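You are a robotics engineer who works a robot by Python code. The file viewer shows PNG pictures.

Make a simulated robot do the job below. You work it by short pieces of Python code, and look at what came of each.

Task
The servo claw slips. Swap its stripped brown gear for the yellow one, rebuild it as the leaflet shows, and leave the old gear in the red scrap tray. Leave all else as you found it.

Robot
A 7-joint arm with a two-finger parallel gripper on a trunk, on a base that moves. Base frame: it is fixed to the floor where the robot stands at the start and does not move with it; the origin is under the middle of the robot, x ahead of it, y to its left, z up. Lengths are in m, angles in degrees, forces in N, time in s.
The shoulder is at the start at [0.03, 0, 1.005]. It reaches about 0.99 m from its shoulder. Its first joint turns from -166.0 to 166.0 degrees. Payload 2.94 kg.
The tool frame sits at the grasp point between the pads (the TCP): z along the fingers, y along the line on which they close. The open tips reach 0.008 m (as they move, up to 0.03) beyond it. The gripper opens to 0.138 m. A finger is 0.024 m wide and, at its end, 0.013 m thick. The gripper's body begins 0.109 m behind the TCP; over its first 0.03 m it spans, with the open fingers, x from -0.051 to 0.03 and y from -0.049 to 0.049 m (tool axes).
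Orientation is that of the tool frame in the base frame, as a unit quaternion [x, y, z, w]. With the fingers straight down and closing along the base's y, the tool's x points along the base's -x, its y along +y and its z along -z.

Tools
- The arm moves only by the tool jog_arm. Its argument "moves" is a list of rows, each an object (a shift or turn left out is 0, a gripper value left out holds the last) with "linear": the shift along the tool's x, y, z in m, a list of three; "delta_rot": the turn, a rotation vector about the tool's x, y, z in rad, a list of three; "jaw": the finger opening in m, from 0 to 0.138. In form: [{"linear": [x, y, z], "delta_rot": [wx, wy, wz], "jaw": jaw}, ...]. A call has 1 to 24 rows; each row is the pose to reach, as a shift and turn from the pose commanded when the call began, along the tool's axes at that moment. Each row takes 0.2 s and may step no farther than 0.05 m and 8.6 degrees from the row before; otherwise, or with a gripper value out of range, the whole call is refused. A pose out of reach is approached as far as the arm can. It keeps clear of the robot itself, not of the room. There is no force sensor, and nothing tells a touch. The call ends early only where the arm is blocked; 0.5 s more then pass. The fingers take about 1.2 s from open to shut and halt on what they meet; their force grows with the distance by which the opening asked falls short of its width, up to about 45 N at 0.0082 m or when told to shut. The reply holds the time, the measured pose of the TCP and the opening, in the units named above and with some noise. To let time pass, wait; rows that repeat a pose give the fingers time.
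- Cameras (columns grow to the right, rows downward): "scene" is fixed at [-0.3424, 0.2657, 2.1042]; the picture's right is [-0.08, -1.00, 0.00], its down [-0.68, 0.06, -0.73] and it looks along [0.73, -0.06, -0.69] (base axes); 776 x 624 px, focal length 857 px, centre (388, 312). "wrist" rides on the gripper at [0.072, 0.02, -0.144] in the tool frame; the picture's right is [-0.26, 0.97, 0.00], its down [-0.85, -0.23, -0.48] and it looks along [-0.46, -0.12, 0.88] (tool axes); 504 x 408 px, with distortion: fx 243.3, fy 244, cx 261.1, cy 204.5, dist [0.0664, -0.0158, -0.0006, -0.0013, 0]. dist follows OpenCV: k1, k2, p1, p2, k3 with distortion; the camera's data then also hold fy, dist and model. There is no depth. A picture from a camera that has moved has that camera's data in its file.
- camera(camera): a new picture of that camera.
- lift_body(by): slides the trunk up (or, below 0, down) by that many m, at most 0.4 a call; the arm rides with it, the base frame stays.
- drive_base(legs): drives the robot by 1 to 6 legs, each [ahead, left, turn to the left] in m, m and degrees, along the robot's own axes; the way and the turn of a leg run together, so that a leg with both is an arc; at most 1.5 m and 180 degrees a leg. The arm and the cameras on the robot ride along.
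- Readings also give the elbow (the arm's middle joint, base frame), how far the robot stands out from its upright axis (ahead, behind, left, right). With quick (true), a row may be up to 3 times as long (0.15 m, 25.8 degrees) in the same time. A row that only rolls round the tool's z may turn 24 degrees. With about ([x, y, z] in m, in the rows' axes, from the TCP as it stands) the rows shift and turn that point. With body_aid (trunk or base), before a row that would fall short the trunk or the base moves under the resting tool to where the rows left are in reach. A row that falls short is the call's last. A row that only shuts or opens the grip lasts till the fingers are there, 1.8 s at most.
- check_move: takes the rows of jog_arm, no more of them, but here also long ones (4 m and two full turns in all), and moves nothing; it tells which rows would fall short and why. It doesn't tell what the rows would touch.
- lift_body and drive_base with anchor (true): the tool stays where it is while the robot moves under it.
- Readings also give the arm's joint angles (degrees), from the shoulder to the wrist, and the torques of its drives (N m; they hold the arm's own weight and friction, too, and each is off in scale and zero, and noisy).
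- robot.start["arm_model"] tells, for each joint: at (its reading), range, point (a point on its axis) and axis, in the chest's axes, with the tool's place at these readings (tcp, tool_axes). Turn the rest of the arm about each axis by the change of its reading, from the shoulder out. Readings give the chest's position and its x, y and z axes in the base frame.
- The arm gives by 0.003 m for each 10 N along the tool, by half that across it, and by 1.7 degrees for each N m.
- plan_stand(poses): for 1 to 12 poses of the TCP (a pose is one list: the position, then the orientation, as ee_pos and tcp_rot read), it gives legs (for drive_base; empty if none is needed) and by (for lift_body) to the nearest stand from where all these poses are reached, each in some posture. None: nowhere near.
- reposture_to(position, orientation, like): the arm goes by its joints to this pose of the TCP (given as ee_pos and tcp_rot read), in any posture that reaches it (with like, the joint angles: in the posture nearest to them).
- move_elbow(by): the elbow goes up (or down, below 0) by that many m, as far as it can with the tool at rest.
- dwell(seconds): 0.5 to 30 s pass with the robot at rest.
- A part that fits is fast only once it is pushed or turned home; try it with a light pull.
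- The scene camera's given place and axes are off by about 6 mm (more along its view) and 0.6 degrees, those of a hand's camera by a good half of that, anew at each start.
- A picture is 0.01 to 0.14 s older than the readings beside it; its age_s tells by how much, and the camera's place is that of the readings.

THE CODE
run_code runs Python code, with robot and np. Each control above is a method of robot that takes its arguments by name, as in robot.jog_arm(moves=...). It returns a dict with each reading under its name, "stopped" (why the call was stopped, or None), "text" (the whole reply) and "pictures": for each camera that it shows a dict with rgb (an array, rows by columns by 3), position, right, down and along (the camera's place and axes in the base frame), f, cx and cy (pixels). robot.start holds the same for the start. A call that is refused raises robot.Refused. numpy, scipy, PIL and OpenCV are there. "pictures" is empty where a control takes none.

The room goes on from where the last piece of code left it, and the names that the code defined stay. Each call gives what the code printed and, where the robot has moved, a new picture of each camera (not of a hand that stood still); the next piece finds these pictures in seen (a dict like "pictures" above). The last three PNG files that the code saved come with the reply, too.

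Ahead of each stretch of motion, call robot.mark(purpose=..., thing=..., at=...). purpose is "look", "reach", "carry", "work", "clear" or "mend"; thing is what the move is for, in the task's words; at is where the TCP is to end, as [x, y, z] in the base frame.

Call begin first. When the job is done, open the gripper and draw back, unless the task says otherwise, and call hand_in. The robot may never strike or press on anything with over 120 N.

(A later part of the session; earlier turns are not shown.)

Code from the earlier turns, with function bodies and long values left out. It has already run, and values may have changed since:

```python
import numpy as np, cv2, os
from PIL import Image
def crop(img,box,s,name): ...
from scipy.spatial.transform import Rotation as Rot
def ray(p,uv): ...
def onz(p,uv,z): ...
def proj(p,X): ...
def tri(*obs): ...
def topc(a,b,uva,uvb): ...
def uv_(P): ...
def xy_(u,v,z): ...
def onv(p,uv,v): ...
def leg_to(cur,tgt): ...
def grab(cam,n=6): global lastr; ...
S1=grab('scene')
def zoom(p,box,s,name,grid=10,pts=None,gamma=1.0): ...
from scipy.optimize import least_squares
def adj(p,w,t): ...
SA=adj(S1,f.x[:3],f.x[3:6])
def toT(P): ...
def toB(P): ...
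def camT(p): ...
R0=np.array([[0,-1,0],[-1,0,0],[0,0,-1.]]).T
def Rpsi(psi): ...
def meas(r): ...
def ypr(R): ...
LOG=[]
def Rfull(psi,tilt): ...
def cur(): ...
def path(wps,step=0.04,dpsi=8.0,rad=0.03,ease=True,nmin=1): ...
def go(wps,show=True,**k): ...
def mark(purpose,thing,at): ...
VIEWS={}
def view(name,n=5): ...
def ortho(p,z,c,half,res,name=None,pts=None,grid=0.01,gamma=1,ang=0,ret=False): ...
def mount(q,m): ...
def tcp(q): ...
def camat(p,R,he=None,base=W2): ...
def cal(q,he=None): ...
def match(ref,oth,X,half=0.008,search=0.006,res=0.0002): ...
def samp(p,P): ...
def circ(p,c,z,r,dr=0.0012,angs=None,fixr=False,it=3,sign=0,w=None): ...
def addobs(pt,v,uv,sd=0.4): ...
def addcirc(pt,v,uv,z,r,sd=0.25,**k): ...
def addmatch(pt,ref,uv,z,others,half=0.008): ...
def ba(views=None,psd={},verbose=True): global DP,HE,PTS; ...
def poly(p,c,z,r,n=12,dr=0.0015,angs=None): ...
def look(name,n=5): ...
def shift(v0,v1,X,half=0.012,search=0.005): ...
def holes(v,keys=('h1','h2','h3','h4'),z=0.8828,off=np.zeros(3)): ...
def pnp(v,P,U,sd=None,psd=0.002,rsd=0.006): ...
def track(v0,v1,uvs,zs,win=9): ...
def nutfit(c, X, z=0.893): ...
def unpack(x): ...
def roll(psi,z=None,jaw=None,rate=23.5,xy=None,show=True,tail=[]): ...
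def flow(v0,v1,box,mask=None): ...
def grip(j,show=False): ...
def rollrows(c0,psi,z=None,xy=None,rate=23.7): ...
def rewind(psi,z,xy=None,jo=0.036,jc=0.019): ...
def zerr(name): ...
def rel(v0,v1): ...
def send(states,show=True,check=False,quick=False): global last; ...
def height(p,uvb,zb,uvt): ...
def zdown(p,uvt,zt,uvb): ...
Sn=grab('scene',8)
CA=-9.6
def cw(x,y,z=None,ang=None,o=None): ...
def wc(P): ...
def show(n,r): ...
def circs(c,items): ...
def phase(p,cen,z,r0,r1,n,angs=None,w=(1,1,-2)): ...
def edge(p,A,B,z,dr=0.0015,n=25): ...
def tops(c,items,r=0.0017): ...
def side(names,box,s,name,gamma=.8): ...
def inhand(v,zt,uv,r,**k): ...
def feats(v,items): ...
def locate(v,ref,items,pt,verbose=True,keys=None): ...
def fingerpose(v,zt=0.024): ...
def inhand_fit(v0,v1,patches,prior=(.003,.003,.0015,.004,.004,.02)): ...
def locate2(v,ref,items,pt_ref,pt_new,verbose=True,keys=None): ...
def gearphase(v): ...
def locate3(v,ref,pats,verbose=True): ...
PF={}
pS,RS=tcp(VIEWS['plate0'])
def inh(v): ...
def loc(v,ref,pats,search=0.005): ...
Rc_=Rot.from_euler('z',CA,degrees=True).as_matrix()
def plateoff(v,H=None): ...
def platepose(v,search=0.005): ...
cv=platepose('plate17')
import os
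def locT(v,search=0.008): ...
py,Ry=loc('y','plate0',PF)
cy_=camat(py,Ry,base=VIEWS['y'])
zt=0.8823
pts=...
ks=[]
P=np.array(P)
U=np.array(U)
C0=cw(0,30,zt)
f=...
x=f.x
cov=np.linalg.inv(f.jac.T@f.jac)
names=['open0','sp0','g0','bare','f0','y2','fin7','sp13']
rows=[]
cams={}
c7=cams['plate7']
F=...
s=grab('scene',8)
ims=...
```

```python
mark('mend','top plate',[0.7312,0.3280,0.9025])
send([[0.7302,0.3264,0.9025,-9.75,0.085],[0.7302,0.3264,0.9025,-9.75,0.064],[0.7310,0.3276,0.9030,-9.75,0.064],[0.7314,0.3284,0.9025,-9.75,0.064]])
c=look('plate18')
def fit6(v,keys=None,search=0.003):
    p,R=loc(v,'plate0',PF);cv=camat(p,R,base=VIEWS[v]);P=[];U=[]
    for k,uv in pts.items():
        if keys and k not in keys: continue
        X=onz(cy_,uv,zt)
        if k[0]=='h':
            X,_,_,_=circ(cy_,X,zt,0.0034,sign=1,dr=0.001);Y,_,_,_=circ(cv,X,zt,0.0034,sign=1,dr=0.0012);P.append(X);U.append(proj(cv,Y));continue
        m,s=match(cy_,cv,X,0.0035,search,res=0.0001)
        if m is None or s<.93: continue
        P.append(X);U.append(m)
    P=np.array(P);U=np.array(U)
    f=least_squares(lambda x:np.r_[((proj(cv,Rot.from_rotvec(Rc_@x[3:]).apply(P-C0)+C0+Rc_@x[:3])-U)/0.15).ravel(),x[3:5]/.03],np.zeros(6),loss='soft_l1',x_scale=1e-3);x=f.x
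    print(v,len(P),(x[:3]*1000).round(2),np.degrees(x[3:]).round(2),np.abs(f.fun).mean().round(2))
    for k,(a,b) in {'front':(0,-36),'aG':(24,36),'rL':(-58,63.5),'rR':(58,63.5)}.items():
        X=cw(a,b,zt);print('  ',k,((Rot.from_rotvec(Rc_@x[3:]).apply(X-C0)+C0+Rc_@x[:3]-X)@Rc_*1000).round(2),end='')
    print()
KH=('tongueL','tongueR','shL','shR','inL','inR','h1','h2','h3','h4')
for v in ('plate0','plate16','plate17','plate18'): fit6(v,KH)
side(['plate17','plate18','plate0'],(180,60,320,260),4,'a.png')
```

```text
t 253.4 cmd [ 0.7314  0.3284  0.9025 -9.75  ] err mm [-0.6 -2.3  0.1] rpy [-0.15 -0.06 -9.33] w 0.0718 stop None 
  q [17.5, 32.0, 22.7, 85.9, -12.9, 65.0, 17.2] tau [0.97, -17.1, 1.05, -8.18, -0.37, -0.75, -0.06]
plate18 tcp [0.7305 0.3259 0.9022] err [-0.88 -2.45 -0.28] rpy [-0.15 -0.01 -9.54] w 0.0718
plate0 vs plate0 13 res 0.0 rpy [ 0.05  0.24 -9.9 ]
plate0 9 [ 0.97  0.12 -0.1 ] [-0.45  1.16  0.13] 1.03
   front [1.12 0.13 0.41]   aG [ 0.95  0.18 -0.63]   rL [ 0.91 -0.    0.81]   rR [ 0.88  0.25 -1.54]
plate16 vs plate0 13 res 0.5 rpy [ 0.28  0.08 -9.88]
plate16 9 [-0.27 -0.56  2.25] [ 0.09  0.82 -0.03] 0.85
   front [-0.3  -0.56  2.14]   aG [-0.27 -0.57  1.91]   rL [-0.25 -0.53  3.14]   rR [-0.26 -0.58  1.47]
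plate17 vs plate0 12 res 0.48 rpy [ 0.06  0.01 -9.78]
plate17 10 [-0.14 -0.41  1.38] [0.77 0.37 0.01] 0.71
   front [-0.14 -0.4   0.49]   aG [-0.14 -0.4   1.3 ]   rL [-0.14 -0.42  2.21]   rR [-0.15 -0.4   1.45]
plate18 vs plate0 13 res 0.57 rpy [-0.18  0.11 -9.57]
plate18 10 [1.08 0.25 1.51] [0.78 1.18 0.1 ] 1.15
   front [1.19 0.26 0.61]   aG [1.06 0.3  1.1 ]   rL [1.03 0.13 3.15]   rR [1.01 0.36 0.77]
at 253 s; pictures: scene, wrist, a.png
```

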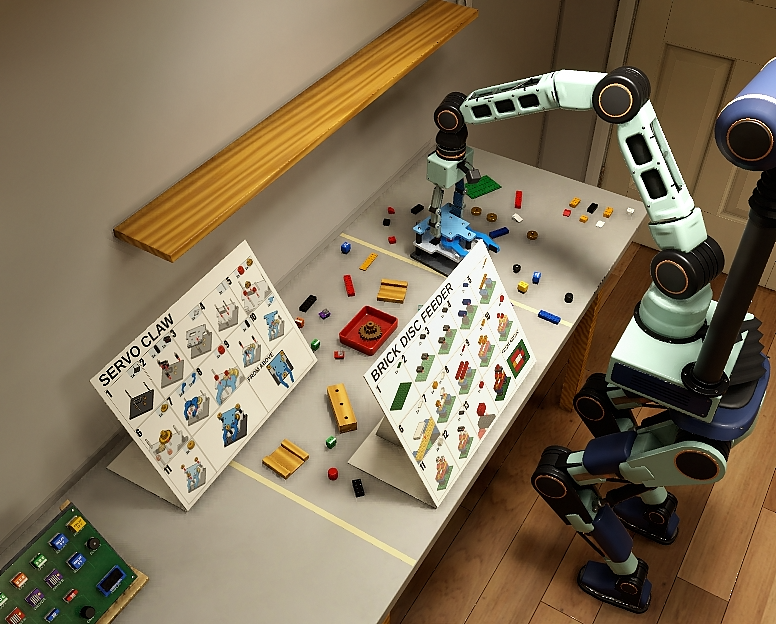

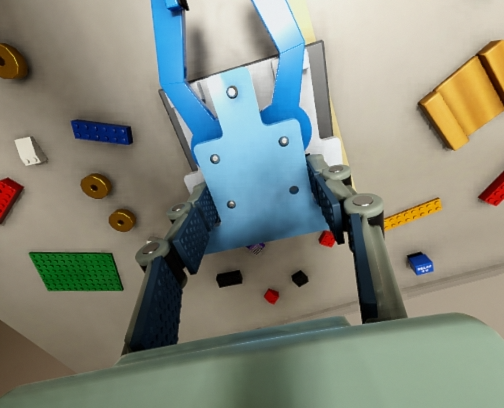

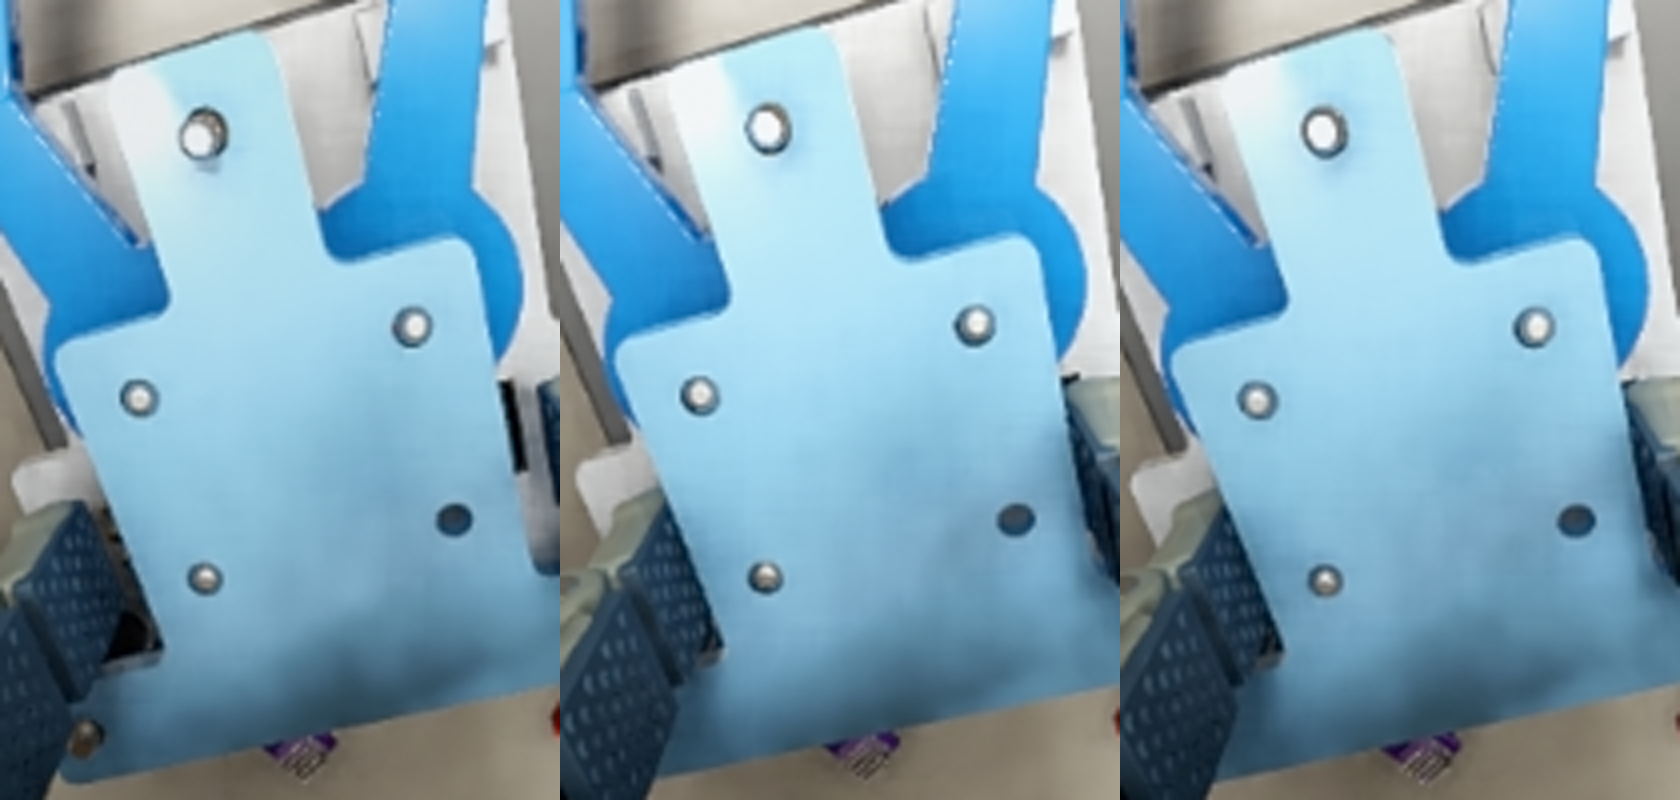

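```python
send([[0.7308,0.3279,0.9005,-9.8,0.064],[0.7304,0.3276,0.8990,-9.8,0.064],[0.7304,0.3276,0.8985,-9.8,0.064]])
print(zerr('plate19'));fit6('plate19',KH)
p,R=loc('plate19','plate0',PF);p8,R8=loc('plate18','plate0',PF);print((p-p8)*1000,(p-pS)*1000)
side(['plate18','plate19','plate0'],(180,60,320,260),4,'a.png')
```

```text
t 254.2 cmd [ 0.7304  0.3276  0.8985 -9.8   ] err mm [-0.3 -1.4  0.6] rpy [-0.45 -0.19 -9.33] w 0.0718 stop None 
  q [17.2, 32.2, 22.5, 85.7, -13.1, 65.1, 17.5] tau [-0.84, -14.59, 2.09, -5.09, 0.44, -0.53, 0.04]
plate19 tcp [0.7299 0.3264 0.9013] err [-0.5  -1.2   2.76] rpy [-0.42 -0.24 -9.6 ] w 0.0718
1.6811527017416283
plate19 vs plate0 13 res 0.57 rpy [-0.42 -0.09 -9.64]
plate19 10 [ 0.99  0.24 -0.23] [-0.29  1.21  0.11] 0.59
   front [1.11 0.24 0.1 ]   aG [ 0.97  0.28 -0.76]   rL [0.94 0.13 0.83]   rR [ 0.91  0.34 -1.61]
plate19 vs plate0 13 res 0.57 rpy [-0.42 -0.09 -9.64]
plate18 vs plate0 13 res 0.57 rpy [-0.18  0.11 -9.57]
[-0.1255  0.087  -1.7175] [0.0092 0.3137 0.7543]
at 254 s; pictures: scene, wrist, a.png
```

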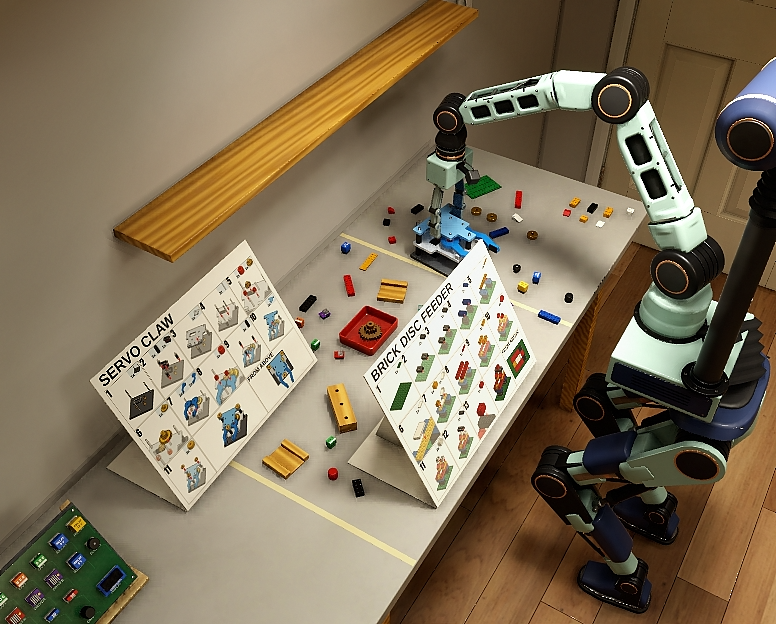

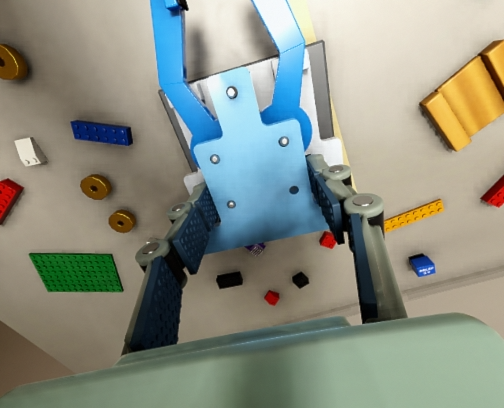

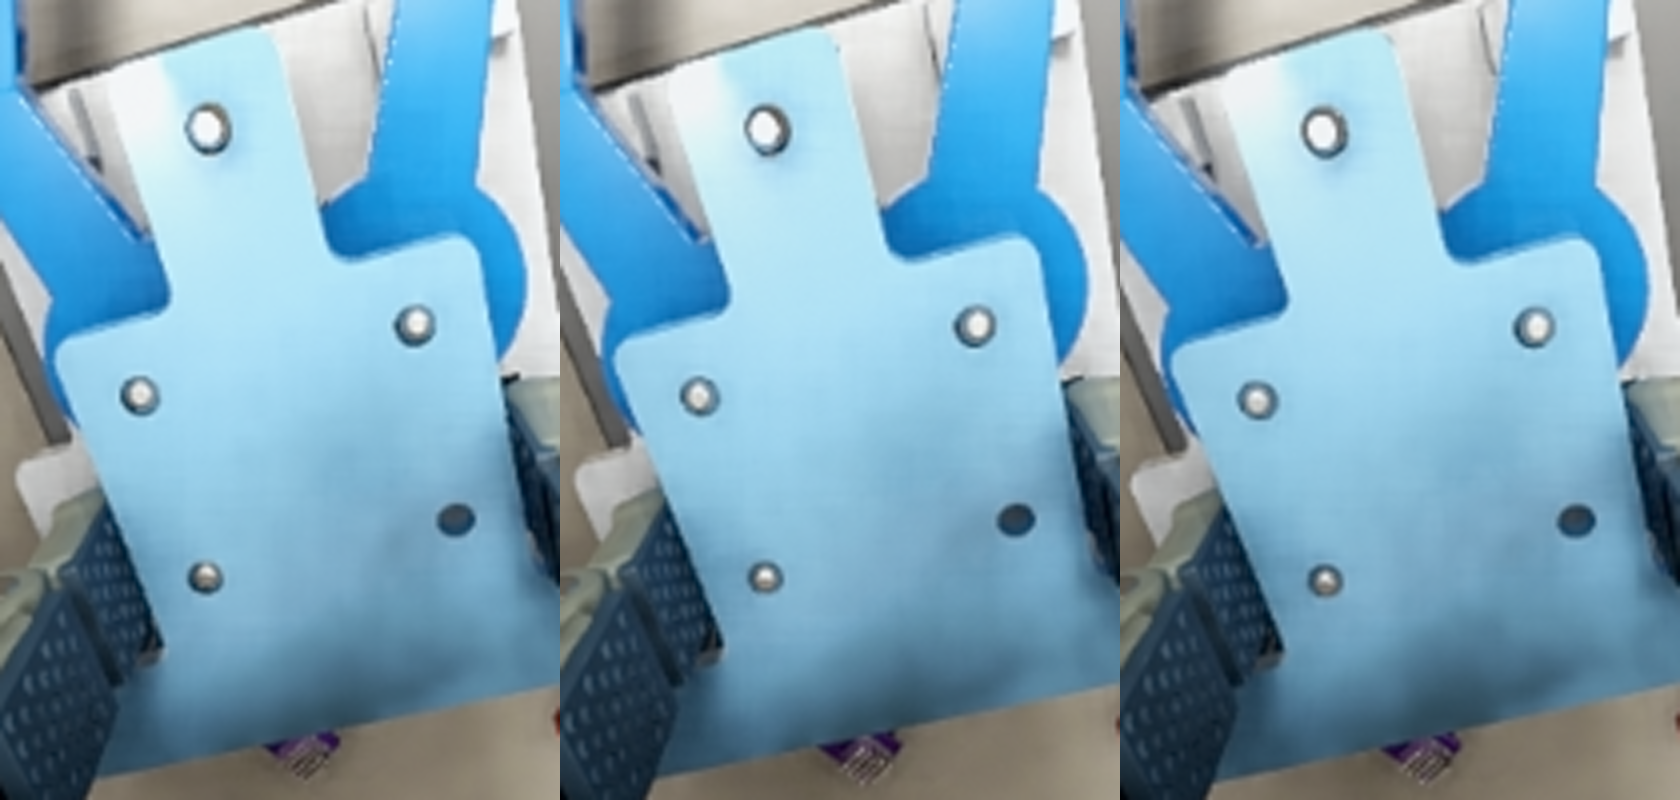

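```python
mark('clear','top plate',[0.7302,0.3272,0.935])
send([[0.7302,0.3272,0.9008,-9.8,0.064],[0.7302,0.3272,0.9008,-9.8,0.085]])
c=look('plate20');fit6('plate20');fit6('plate17')
side(['y','plate20'],(140,30,370,280),4,'a.png')
```

```text
t 255.0 cmd [ 0.7302  0.3272  0.9008 -9.8   ] err mm [-0.1 -0.6 -0.6] rpy [  0.04   0.11 -10.06] w 0.0849 stop None 
  q [17.3, 31.9, 22.5, 86.3, -12.9, 64.3, 17.9] tau [0.67, -17.97, 2.04, -6.76, 0.17, -0.05, -0.11]
plate20 tcp [0.7283 0.3269 0.8997] err [-1.88 -0.31 -1.15] rpy [  0.08   0.14 -10.06] w 0.0849
plate20 vs plate0 12 res 0.42 rpy [ -0.02   0.16 -10.14]
plate20 12 [ 0.33  0.11 -0.14] [ 0.02  0.12 -0.31] 0.78
   front [-0.03  0.11 -0.16]   aG [ 0.36 -0.02 -0.18]   rL [0.51 0.43 0.  ]   rR [ 0.51 -0.21 -0.25]
plate17 vs plate0 12 res 0.48 rpy [ 0.06  0.01 -9.78]
plate17 13 [-0.19 -0.42  1.73] [1.44 0.3  0.08] 0.95
   front [-0.1  -0.4   0.08]   aG [-0.19 -0.39  1.76]   rL [-0.23 -0.51  2.88]   rR [-0.23 -0.35  2.27]
at 255 s; pictures: scene, wrist, a.png
```

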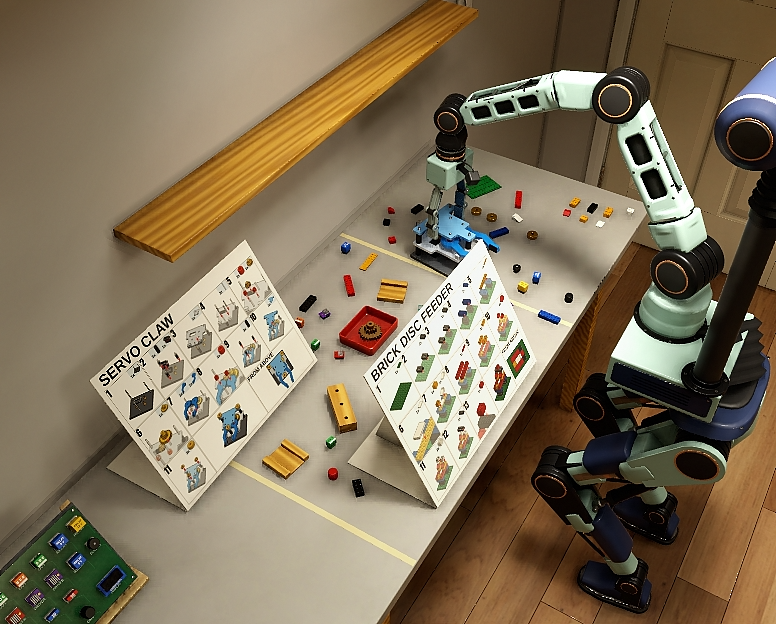

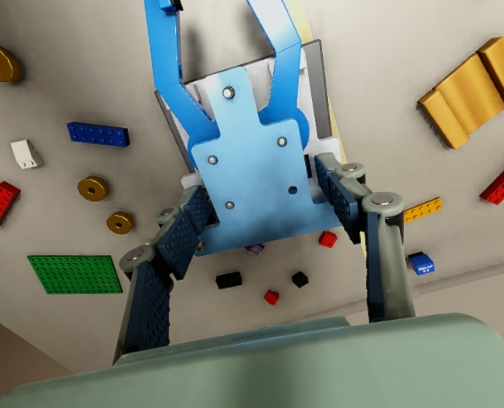

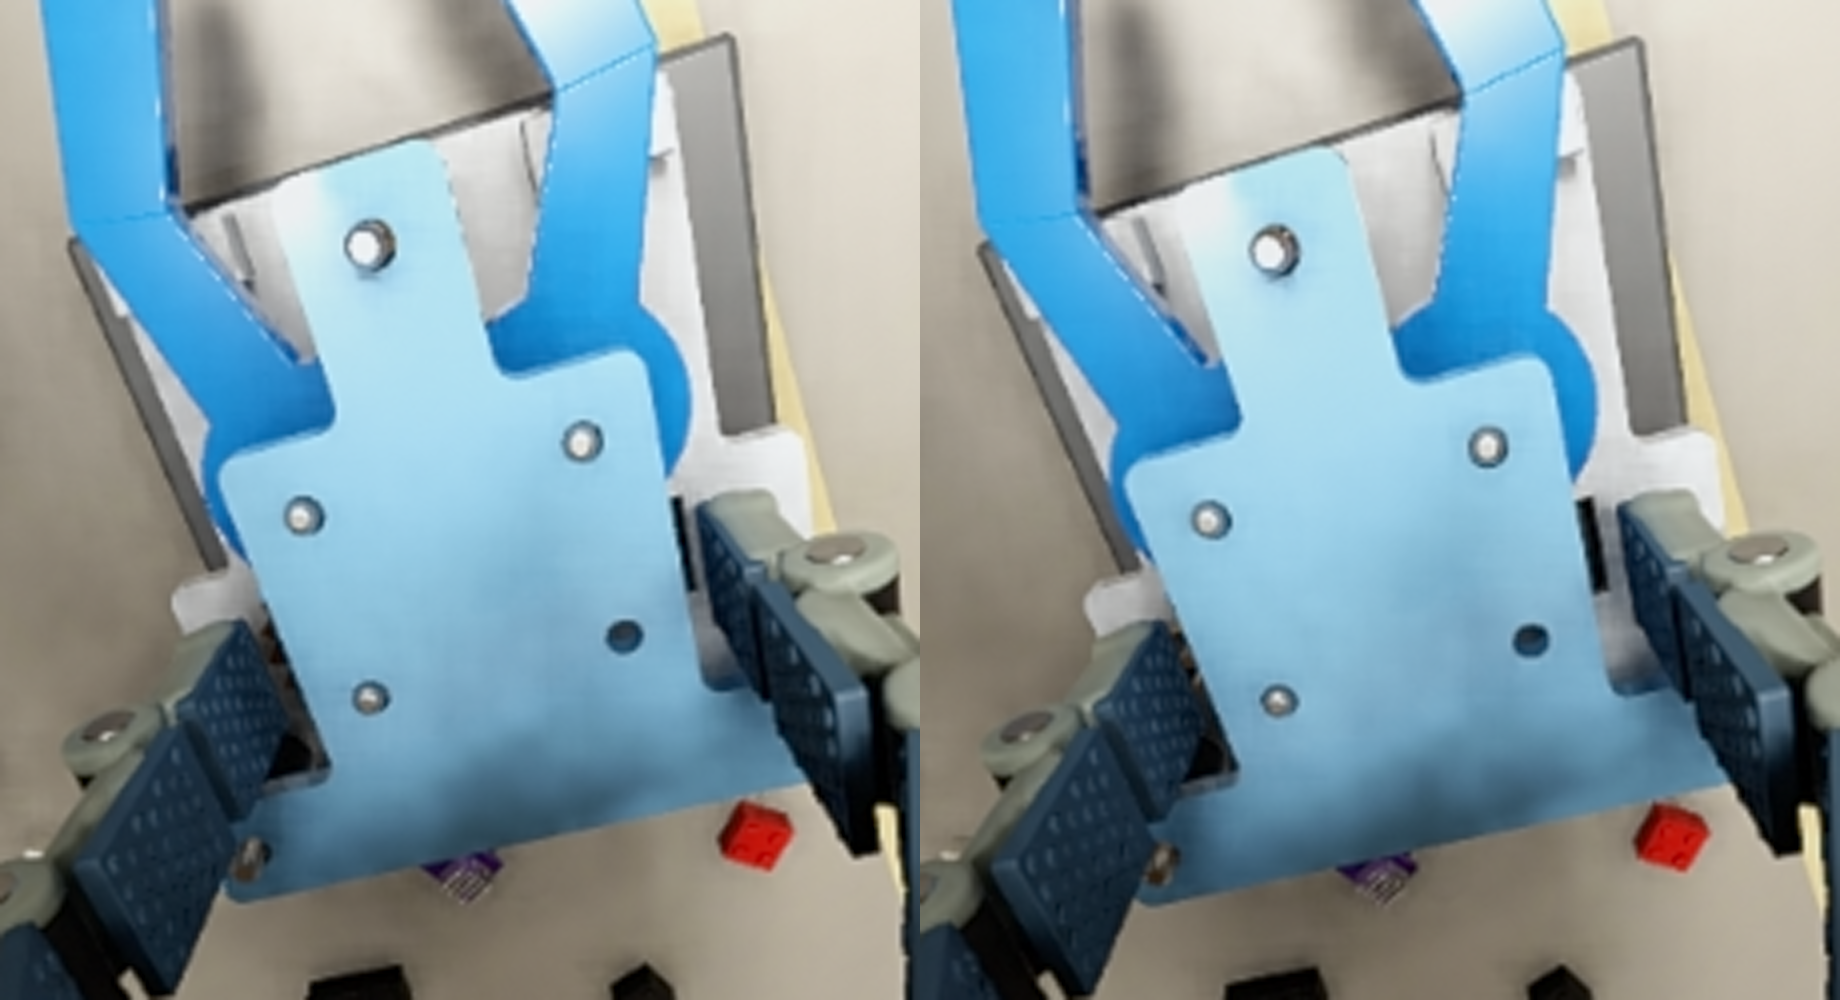

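```python
ks=list(VIEWS);ks=ks[:ks.index('x')]
for v in ks:
    q=VIEWS[v]
    if 'cmd' in q: print(v,q['cmd'].round(4),tcp(q)[0],q.get('width'))
names=['f','g','i','n1605','o','p','q','r','s1620','t','v1620','w']
ims=[]
for v in names:
    im=np.clip(VIEWS[v]['rgbf'],0,255).astype(np.uint8).copy();cv2.putText(im,v,(10,390),0,1,(255,0,255),2);ims.append(im)
Image.fromarray(np.vstack([np.hstack(ims[i:i+3]) for i in (0,3,6,9)])).save('a.png')
for i,L in enumerate(LOG):
    if abs(L['cmd'][4]-0.019)<0.003 : print(i,L['r']['time_s'],L['cmd'].round(4),((L['p']-L['cmd'][:3])*1000).round(1),L['r']['width'],L['r']['joint angles'][6],L['r']['joint torques'])
```

```text
w2 [0.9136 0.1064 1.07   0.2    0.138 ] [0.9127 0.1054 1.0697] 0.1376
a [0.745 0.32  0.975 0.    0.138] [0.7442 0.3235 0.9747] 0.1376
b [   0.7935    0.35      0.95   -120.        0.042 ] [0.7933 0.3498 0.951 ] 0.0426
b2 [   0.7935    0.35      0.95   -120.        0.042 ] [0.7932 0.3499 0.9509] 0.0426
c [   0.7926    0.3502    0.9165 -144.6       0.042 ] [0.791  0.3506 0.9164] 0.0426
d [   0.7941    0.3497    0.9152 -144.4       0.019 ] [0.7941 0.3502 0.9157] 0.0261
e [  0.793    0.3499   0.9155 -54.4      0.019 ] [0.7933 0.3511 0.9159] 0.0261
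f [  0.7928   0.3499   0.9185 -54.4      0.019 ] [0.7934 0.3512 0.916 ] 0.0261
g [ 0.7928  0.3502  0.9182 45.6     0.019 ] [0.792  0.3508 0.915 ] 0.0261
h [ 0.7928  0.3502  0.9215 45.6     0.017 ] [0.7923 0.3497 0.9174] 0.0261
i [ 0.7927  0.3504  0.9165 45.6     0.019 ] [0.7925 0.3509 0.9165] 0.0261
j [  0.7926   0.3502   0.9175 155.6      0.019 ] [0.7918 0.3498 0.9157] 0.0261
k [   0.7926    0.3502    0.9165 -144.6       0.038 ] [0.7928 0.3489 0.9172] 0.0378
l [  0.7926   0.3502   0.9195 170.4      0.019 ] [0.7928 0.3504 0.9169] 0.0253
m [  0.7926   0.3502   0.9201 170.4      0.019 ] [0.7941 0.3488 0.9174] 0.0259
n1275 [  0.7926   0.3502   0.9208 170.4      0.019 ] [0.7918 0.3514 0.9181] 0.0257
n1605 [  0.7926   0.3502   0.9216 170.4      0.019 ] [0.7915 0.3506 0.9208] 0.0257
o [  0.905   0.33    0.838 170.4     0.019] [0.9073 0.3309 0.8393] 0.0257
p [  0.905    0.33     0.8288 170.4      0.019 ] [0.9043 0.3309 0.8303] 0.0257
q [   0.6785    0.369     0.94   -174.6       0.042 ] [0.6793 0.3694 0.9429] 0.0414
r [   0.6788    0.3692    0.9155 -174.6       0.019 ] [0.6788 0.3681 0.917 ] 0.0258
s [  0.6788   0.3692   0.9171 185.4      0.019 ] [0.6798 0.3683 0.9182] 0.0258
s720 [  0.6788   0.3692   0.9183 185.4      0.019 ] [0.6798 0.3682 0.9187] 0.0258
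s1080 [  0.6788   0.3692   0.9191 185.4      0.019 ] [0.6778 0.3704 0.9185] 0.0258
s1440 [  0.6788   0.3692   0.9219 185.4      0.019 ] [0.6788 0.37   0.9192] 0.0258
s1620 [  0.6788   0.3692   0.9223 125.4      0.019 ] [0.6799 0.3695 0.9242] 0.026
t [  0.9      0.287    0.8302 155.4      0.019 ] [0.9004 0.2859 0.8317] 0.026
u [   0.7192    0.2612    0.94   -174.6       0.042 ] [0.7176 0.2612 0.9399] 0.0418
v [  0.719    0.261    0.9171 170.4      0.019 ] [0.7186 0.2597 0.9155] 0.0255
v675 [  0.719   0.261   0.918 170.4     0.019] [0.7181 0.2619 0.9186] 0.0257
v1005 [  0.719    0.261    0.9187 170.4      0.019 ] [0.7193 0.2615 0.9177] 0.0256
v1335 [  0.719    0.261    0.9195 170.4      0.019 ] [0.7179 0.2617 0.9201] 0.0256
v1620 [  0.719    0.261    0.9223 125.4      0.019 ] [0.7185 0.2605 0.9223] 0.026
w [  0.888    0.172    0.8302 125.4      0.019 ] [0.8872 0.1697 0.8319] 0.026
3 18.5 [   0.7941    0.3497    0.9152 -144.4       0.019 ] [-0.9  0.3 -0.1] 0.0261 126.3 [0.18, -18.47, -2.12, -7.18, 0.12, 0.02, -0.06]
4 20.7 [  0.793    0.3499   0.9155 -54.4      0.019 ] [-0.2  1.2 -0.8] 0.0261 43.9 [0.18, -17.8, -0.52, -5.61, 0.02, 0.8, -0.19]
5 21.5 [  0.7928   0.3499   0.9185 -54.4      0.019 ] [-0.   1.2 -3.8] 0.0261 43.9 [-0.78, -21.97, -0.14, -7.07, 0.33, 1.25, -0.08]
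6 23.3 [ 0.7928  0.3502  0.9182 45.6     0.019 ] [-1.4  2.9 -2.7] 0.0261 -47.7 [1.38, -20.64, 0.74, -7.08, -0.26, 0.87, -0.12]
7 24.3 [ 0.7928  0.3502  0.9215 45.6     0.017 ] [-0.6  0.4 -4.8] 0.0261 -47.9 [0.58, -25.44, 1.26, -12.11, -0.07, -0.29, -0.04]
8 25.2 [ 0.7927  0.3504  0.9165 45.6     0.019 ] [-1.2  0.3 -0.1] 0.0261 -48.0 [-0.06, -20.96, 1.34, -9.81, -0.01, -0.53, -0.11]
9 27.2 [  0.7926   0.3502   0.9175 155.6      0.019 ] [ 0.7 -0.3 -1.2] 0.0261 -147.5 [0.43, -20.6, 4.31, -8.67, -0.22, -0.76, -0.16]
12 32.6 [   0.7926    0.3502    0.9165 -144.6       0.019 ] [ 0.8  0.4 -1.6] 0.0253 127.5 [-0.39, -18.28, -1.32, -6.53, 0.42, 0.66, -0.14]
13 36.1 [  0.7926   0.3502   0.9195 170.4      0.019 ] [ 0.8 -1.4 -2.3] 0.0253 -161.7 [-1.04, -21.66, 5.6, -8.64, 0.72, 0.22, -0.15]
14 40.7 [   0.7926    0.3502    0.9169 -159.6       0.019 ] [ 0.8 -1.3 -0.1] 0.0259 140.2 [-0.72, -18.38, -1.54, -6.34, 0.47, 0.56, -0.13]
15 43.9 [  0.7926   0.3502   0.9201 170.4      0.019 ] [ 0.3 -1.3 -1.7] 0.0259 -161.4 [-0.59, -21.77, 5.72, -7.69, 0.57, 0.29, -0.13]
16 48.8 [   0.7926    0.3502    0.9176 -159.6       0.019 ] [ 0.8 -0.3 -0.2] 0.0259 140.7 [-1.23, -18.75, -1.49, -6.13, 0.57, 0.66, -0.08]
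17 52.2 [  0.7926   0.3502   0.9208 170.4      0.019 ] [-0.2 -0.5 -3.1] 0.0257 -161.4 [0.62, -22.75, 4.27, -9.84, -0.23, 0.27, -0.18]
18 56.8 [   0.7926    0.3502    0.9183 -159.6       0.019 ] [ 1.   0.1 -1.1] 0.0257 140.6 [0.06, -18.26, -2.42, -6.79, 0.13, 0.01, -0.11]
19 60.1 [  0.7926   0.3502   0.9216 170.4      0.019 ] [-0.9  1.  -0.7] 0.0257 -161.3 [-0.44, -17.55, 3.3, -7.06, 0.01, 0.03, -0.12]
20 62.2 [  0.905   0.33    0.838 170.4     0.019] [ 2.8 -1.3  0.4] 0.0257 -170.9 [0.73, -19.56, 4.32, -6.07, 0.16, 0.03, -0.17]
21 63.1 [  0.905    0.33     0.8288 170.4      0.019 ] [-0.5 -0.3  2.3] 0.0257 -170.3 [0.43, -17.54, 3.73, -5.56, 0.07, -0.1, -0.1]
24 70.5 [   0.6788    0.3692    0.9155 -174.6       0.019 ] [1.2 0.5 0.8] 0.0258 168.1 [-0.3, -18.87, -1.65, -8.33, 0.61, -0.46, -0.11]
25 74.3 [  0.6788   0.3692   0.9171 185.4      0.019 ] [0.7 0.2 1. ] 0.0258 -161.7 [-0.44, -18.15, 4.65, -6.81, -0.02, -0.39, -0.2]
26 79.3 [   0.6788    0.3692    0.9163 -174.6       0.019 ] [ 0.7 -0.3  0.5] 0.0258 167.9 [0.17, -19.05, -2.4, -7.02, 0.18, 0.05, -0.12]
27 83.0 [  0.6788   0.3692   0.9183 185.4      0.019 ] [ 0.5  0.2 -0.5] 0.0258 -162.1 [-0.5, -18.65, 4.72, -7.2, -0.14, -0.59, -0.16]
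28 88.6 [   0.6788    0.3692    0.9171 -174.6       0.019 ] [ 0.2  0.1 -1.4] 0.0258 167.7 [-0.11, -18.94, -1.91, -7.16, 0.26, 0.0, -0.11]
29 92.2 [  0.6788   0.3692   0.9191 185.4      0.019 ] [-0.8 -0.4 -2. ] 0.0258 -162.0 [0.68, -21.2, 4.56, -8.22, -0.22, 0.04, -0.05]
30 97.3 [   0.6788    0.3692    0.9179 -174.6       0.019 ] [ 0.5 -1.6  0.4] 0.0258 168.1 [0.11, -19.36, -2.21, -7.03, 0.15, -0.04, -0.13]
31 101.2 [  0.6788   0.3692   0.9219 185.4      0.019 ] [ 0.2  0.1 -2.8] 0.0258 -162.0 [1.14, -23.34, 5.56, -8.81, -0.28, -0.26, -0.14]
32 105.2 [  0.6788   0.3692   0.9187 -54.6      0.019 ] [-0.9  0.4 -0.1] 0.026 58.0 [0.86, -19.34, -0.5, -6.26, -0.17, 0.62, -0.11]
33 107.3 [  0.6788   0.3692   0.9223 125.4      0.019 ] [ 1.1 -0.4  0.2] 0.026 -106.9 [-0.35, -18.73, 3.0, -6.98, 0.03, 0.06, -0.07]
34 110.0 [  0.9      0.287    0.8302 155.4      0.019 ] [-0.2 -1.8  0.8] 0.026 -155.0 [-1.22, -14.13, 3.3, -4.35, 0.3, -0.36, -0.09]
37 116.3 [   0.719     0.261     0.9153 -174.6       0.019 ] [-0.2 -1.4 -0.7] 0.0255 170.2 [0.17, -14.97, -0.5, -6.7, 0.17, -0.02, -0.12]
38 119.9 [  0.719    0.261    0.9171 170.4      0.019 ] [ 0.  -1.8 -2.2] 0.0255 -150.7 [0.91, -15.01, 4.04, -9.42, -0.53, -0.71, -0.15]
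39 124.5 [   0.719     0.261     0.9163 -159.6       0.019 ] [0.9 0.1 0.9] 0.0257 156.4 [-0.11, -14.39, -0.11, -6.67, 0.22, 0.07, -0.16]
40 127.7 [  0.719   0.261   0.918 170.4     0.019] [-0.2 -0.7 -0.7] 0.0257 -150.7 [-0.22, -12.68, 3.08, -6.2, 0.2, 0.21, -0.07]
41 132.1 [   0.719    0.261    0.917 -159.6      0.019] [ 1.  -0.1 -1. ] 0.0257 156.2 [0.2, -14.81, -0.6, -6.7, 0.12, -0.03, -0.08]
42 135.4 [  0.719    0.261    0.9187 170.4      0.019 ] [ 0.2 -1.4 -1.2] 0.0256 -150.8 [0.46, -13.71, 3.91, -7.66, 0.0, -0.22, -0.14]
43 140.0 [   0.719     0.261     0.9177 -159.6       0.019 ] [-0.4 -0.8 -1.6] 0.0256 156.1 [-0.76, -14.24, 0.25, -6.33, 0.59, 0.44, -0.06]
44 143.4 [  0.719    0.261    0.9195 170.4      0.019 ] [-0.9 -1.1 -0.8] 0.0256 -151.4 [-0.1, -13.64, 4.67, -6.3, 0.51, 0.29, -0.17]
45 148.0 [   0.719     0.261     0.9185 -159.6       0.019 ] [ 0.6  0.4 -0.4] 0.026 156.2 [0.18, -14.5, -0.66, -7.07, 0.06, 0.01, -0.1]
46 151.1 [  0.719    0.261    0.9223 125.4      0.019 ] [0.5 0.2 0.5] 0.026 -110.9 [0.89, -13.24, 2.09, -6.46, -0.05, 0.11, -0.14]
47 153.4 [  0.888    0.172    0.8302 125.4      0.019 ] [-1.8 -2.7  1.1] 0.026 -133.6 [-0.72, -10.54, 1.62, -4.28, 0.15, -0.31, -0.08]
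at 255 s; pictures: a.png
```

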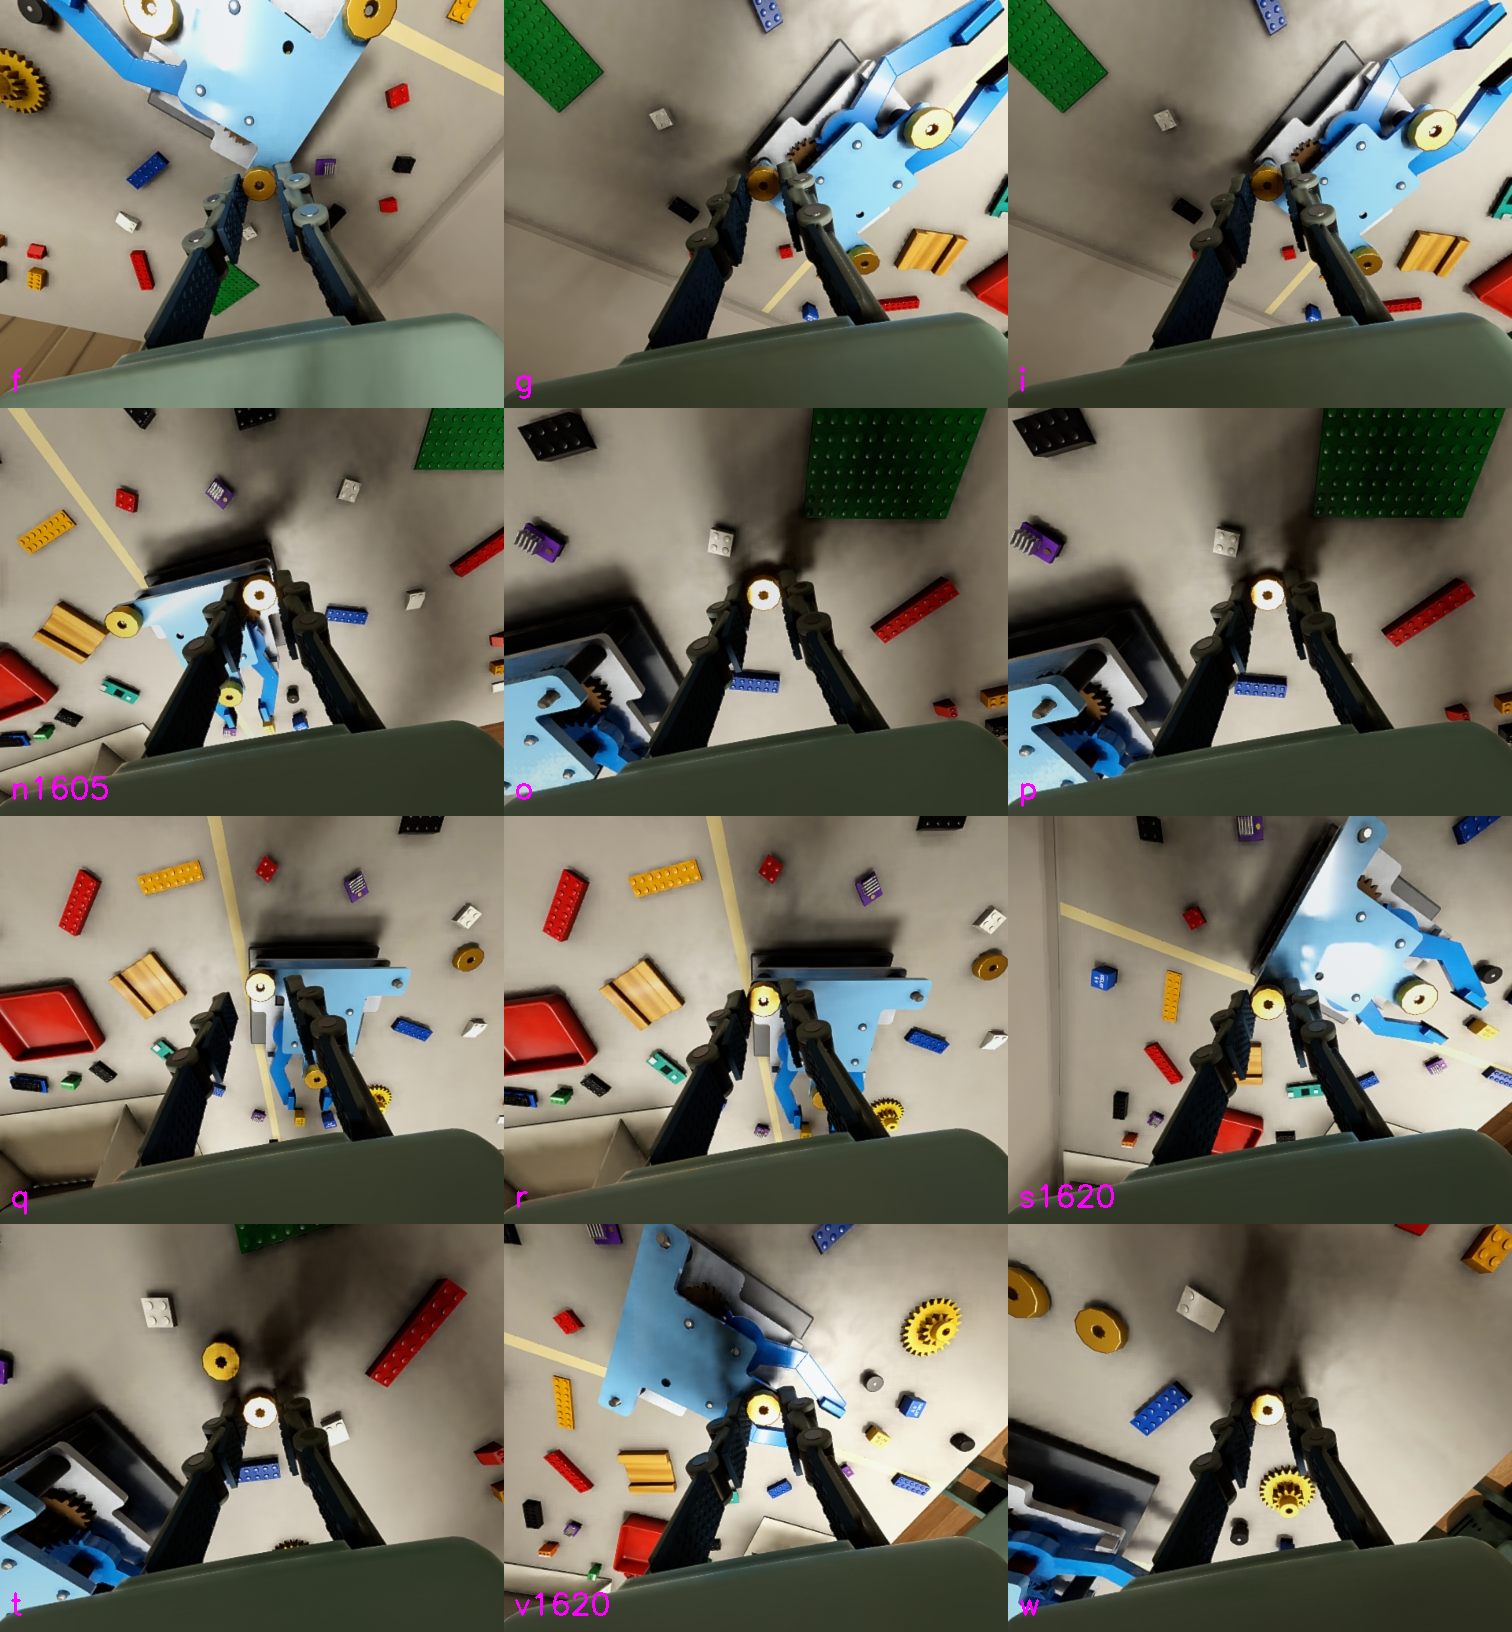

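```python
def goq(wps,show=True,**k):
    st=path(wps,**k)
    assert len(st)<=24,len(st)
    return send(st,show=show,quick=True)
mark('reach','brass thumb nut',[0.90,0.2855,0.831])
st=path([[0.7302,0.3272,0.938,-9.8,0.085],[0.90,0.2858,0.938,135,0.036],[0.90,0.2858,0.885,155.4,0.036],[0.90,0.2858,0.858,155.4,0.036]],step=0.03,dpsi=16,rad=0.015)
print(len(st));print(np.array(st).round(3));print(send(st,check=True) if False else '')
```

```text
14
[[  0.73    0.327   0.915  -9.8     0.085]
 [  0.74    0.325   0.937  -1.848   0.082]
 [  0.758   0.321   0.938  13.597   0.077]
 [  0.776   0.316   0.938  29.043   0.072]
 [  0.794   0.312   0.938  44.488   0.067]
 [  0.812   0.307   0.938  59.933   0.061]
 [  0.83    0.303   0.938  75.378   0.056]
 [  0.848   0.298   0.938  90.823   0.051]
 [  0.866   0.294   0.938 106.269   0.046]
 [  0.884   0.29    0.938 121.714   0.04 ]
 [  0.899   0.286   0.93  137.159   0.036]
 [  0.9     0.286   0.901 149.072   0.036]
 [  0.9     0.286   0.872 155.376   0.036]
 [  0.9     0.286   0.858 155.4     0.036]]
at 255 s; pictures: none, as the robot has not moved
```

```python
st.insert(1,np.array([0.7312,0.327,0.930,-9.0,0.085]))
send(st,quick=True)
c=look('nA0')
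ZN=0.7975+0.0102
Y,r,e,ok=circ(c,[0.90,0.286],ZN,0.013,dr=0.0025);print(Y,r*2000,e*1000,ok)
Y2,r,e,ok=circ(c,Y,ZN,0.0033,dr=0.0012,sign=1);print(Y2,r*2000,e*1000,ok)
ortho(c,ZN,Y,0.035,0.0001,'a.png',pts=[Y,Y2])
```

```text
t 258.5 cmd [  0.9      0.2858   0.858  155.4   ] err mm [-1.9  1.8  0.4] rpy [  0.3   -0.2  155.58] w 0.0359 stop None 
  q [55.0, 42.4, 51.9, 91.1, -35.9, 64.7, -149.7] tau [0.81, -16.74, 5.14, -5.59, 0.13, -0.08, -0.06]
nA0 tcp [0.8983 0.2863 0.8592] err [-1.66  0.52  1.17] rpy [  0.28  -0.02 155.36] w 0.0359
[0.8999 0.2845 0.8077] 24.678198592925998 0.12377607065833326 1.0
[0.8998 0.2844 0.8077] 6.995901094408841 0.1041292672948925 1.0
at 258 s; pictures: scene, wrist, a.png
```

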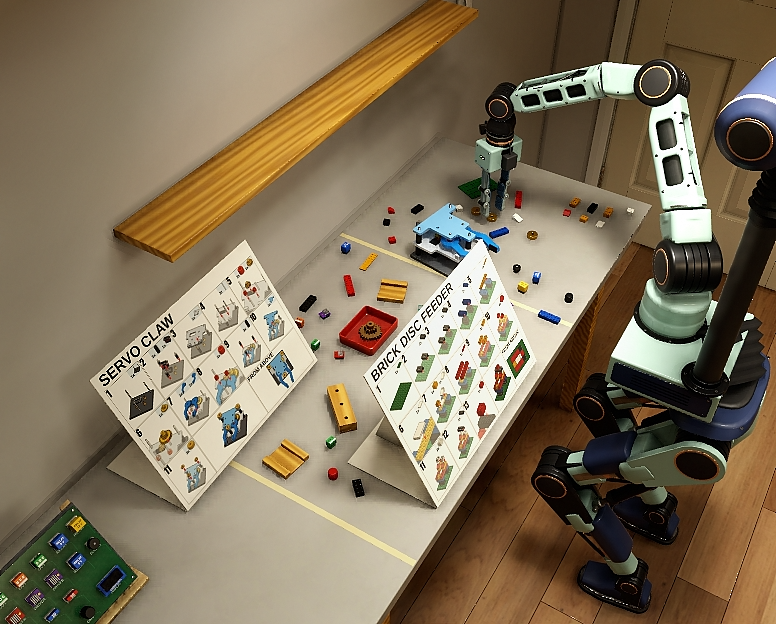

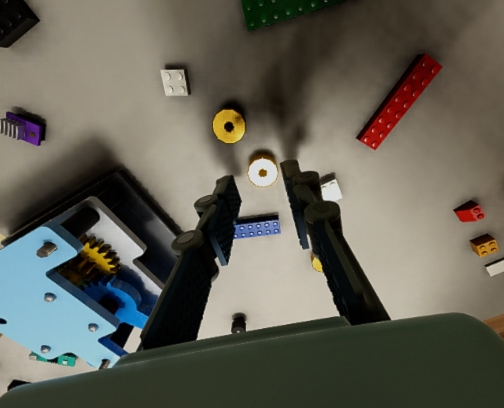

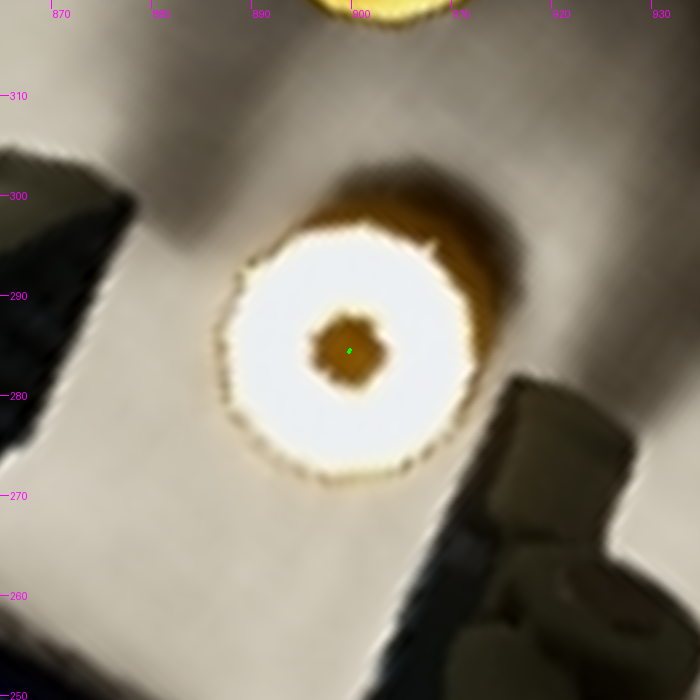

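```python
go([[0.9005,0.2846,0.8308,155.4,0.036]],step=0.015)
c=look('nA1')
def nutin(v,zt=0.023,uv=(259,185),hole=True):
    q=camat(np.zeros(3),R0,base=VIEWS[v]);X=onz(q,uv,-zt)
    Y,r,e,ok=circ(q,X,-zt,0.0126,dr=0.002);o=R0.T@Y*1000
    s='%s nut rim %s d %.2f e %.2f'%(v,o.round(2),r*2000,e*1000)
    try:
        Y2,r,e,ok=circ(q,Y,-zt,0.0035,dr=0.001,sign=1);s+='  hole %s d %.2f e %.2f'%((R0.T@Y2*1000).round(2),r*2000,e*1000)
    except: Y2=Y
    print(s);return R0.T@Y,R0.T@Y2
for v in ('t','p','w','s1620','nA1'): nutin(v)
side(['t','nA1'],(215,140,305,230),8,'a.png')
```

```text
t 259.4 cmd [  0.9005   0.2846   0.8308 155.4   ] err mm [-1.7 -2.2 -2. ] rpy [  0.25   0.05 155.44] w 0.0359 stop None 
  q [54.5, 44.2, 50.3, 92.9, -37.5, 61.4, -148.6] tau [0.69, -17.57, 4.87, -5.42, -0.01, -0.11, -0.11]
nA1 tcp [0.9002 0.2846 0.8317] err [-0.32 -0.04  0.9 ] rpy [  0.31  -0.04 155.36] w 0.0359
t nut rim [-1.92 -0.4  23.  ] d 24.61 e 0.11  hole [-2.05 -0.31 23.  ] d 7.30 e 0.14
p nut rim [-0.5 -0.4 23. ] d 24.65 e 0.10  hole [-0.64 -0.48 23.  ] d 7.22 e 0.12
w nut rim [ 0.18 -0.23 23.  ] d 24.52 e 0.11  hole [ 0.08 -0.23 23.  ] d 7.32 e 0.15
s1620 nut rim [-1.58 -0.22 23.  ] d 24.47 e 0.11  hole [-1.7 -0.1 23. ] d 7.37 e 0.10
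nA1 nut rim [ 0.78  0.42 23.  ] d 24.67 e 0.10  hole [ 0.71  0.34 23.  ] d 7.28 e 0.10
at 259 s; pictures: scene, wrist, a.png
```

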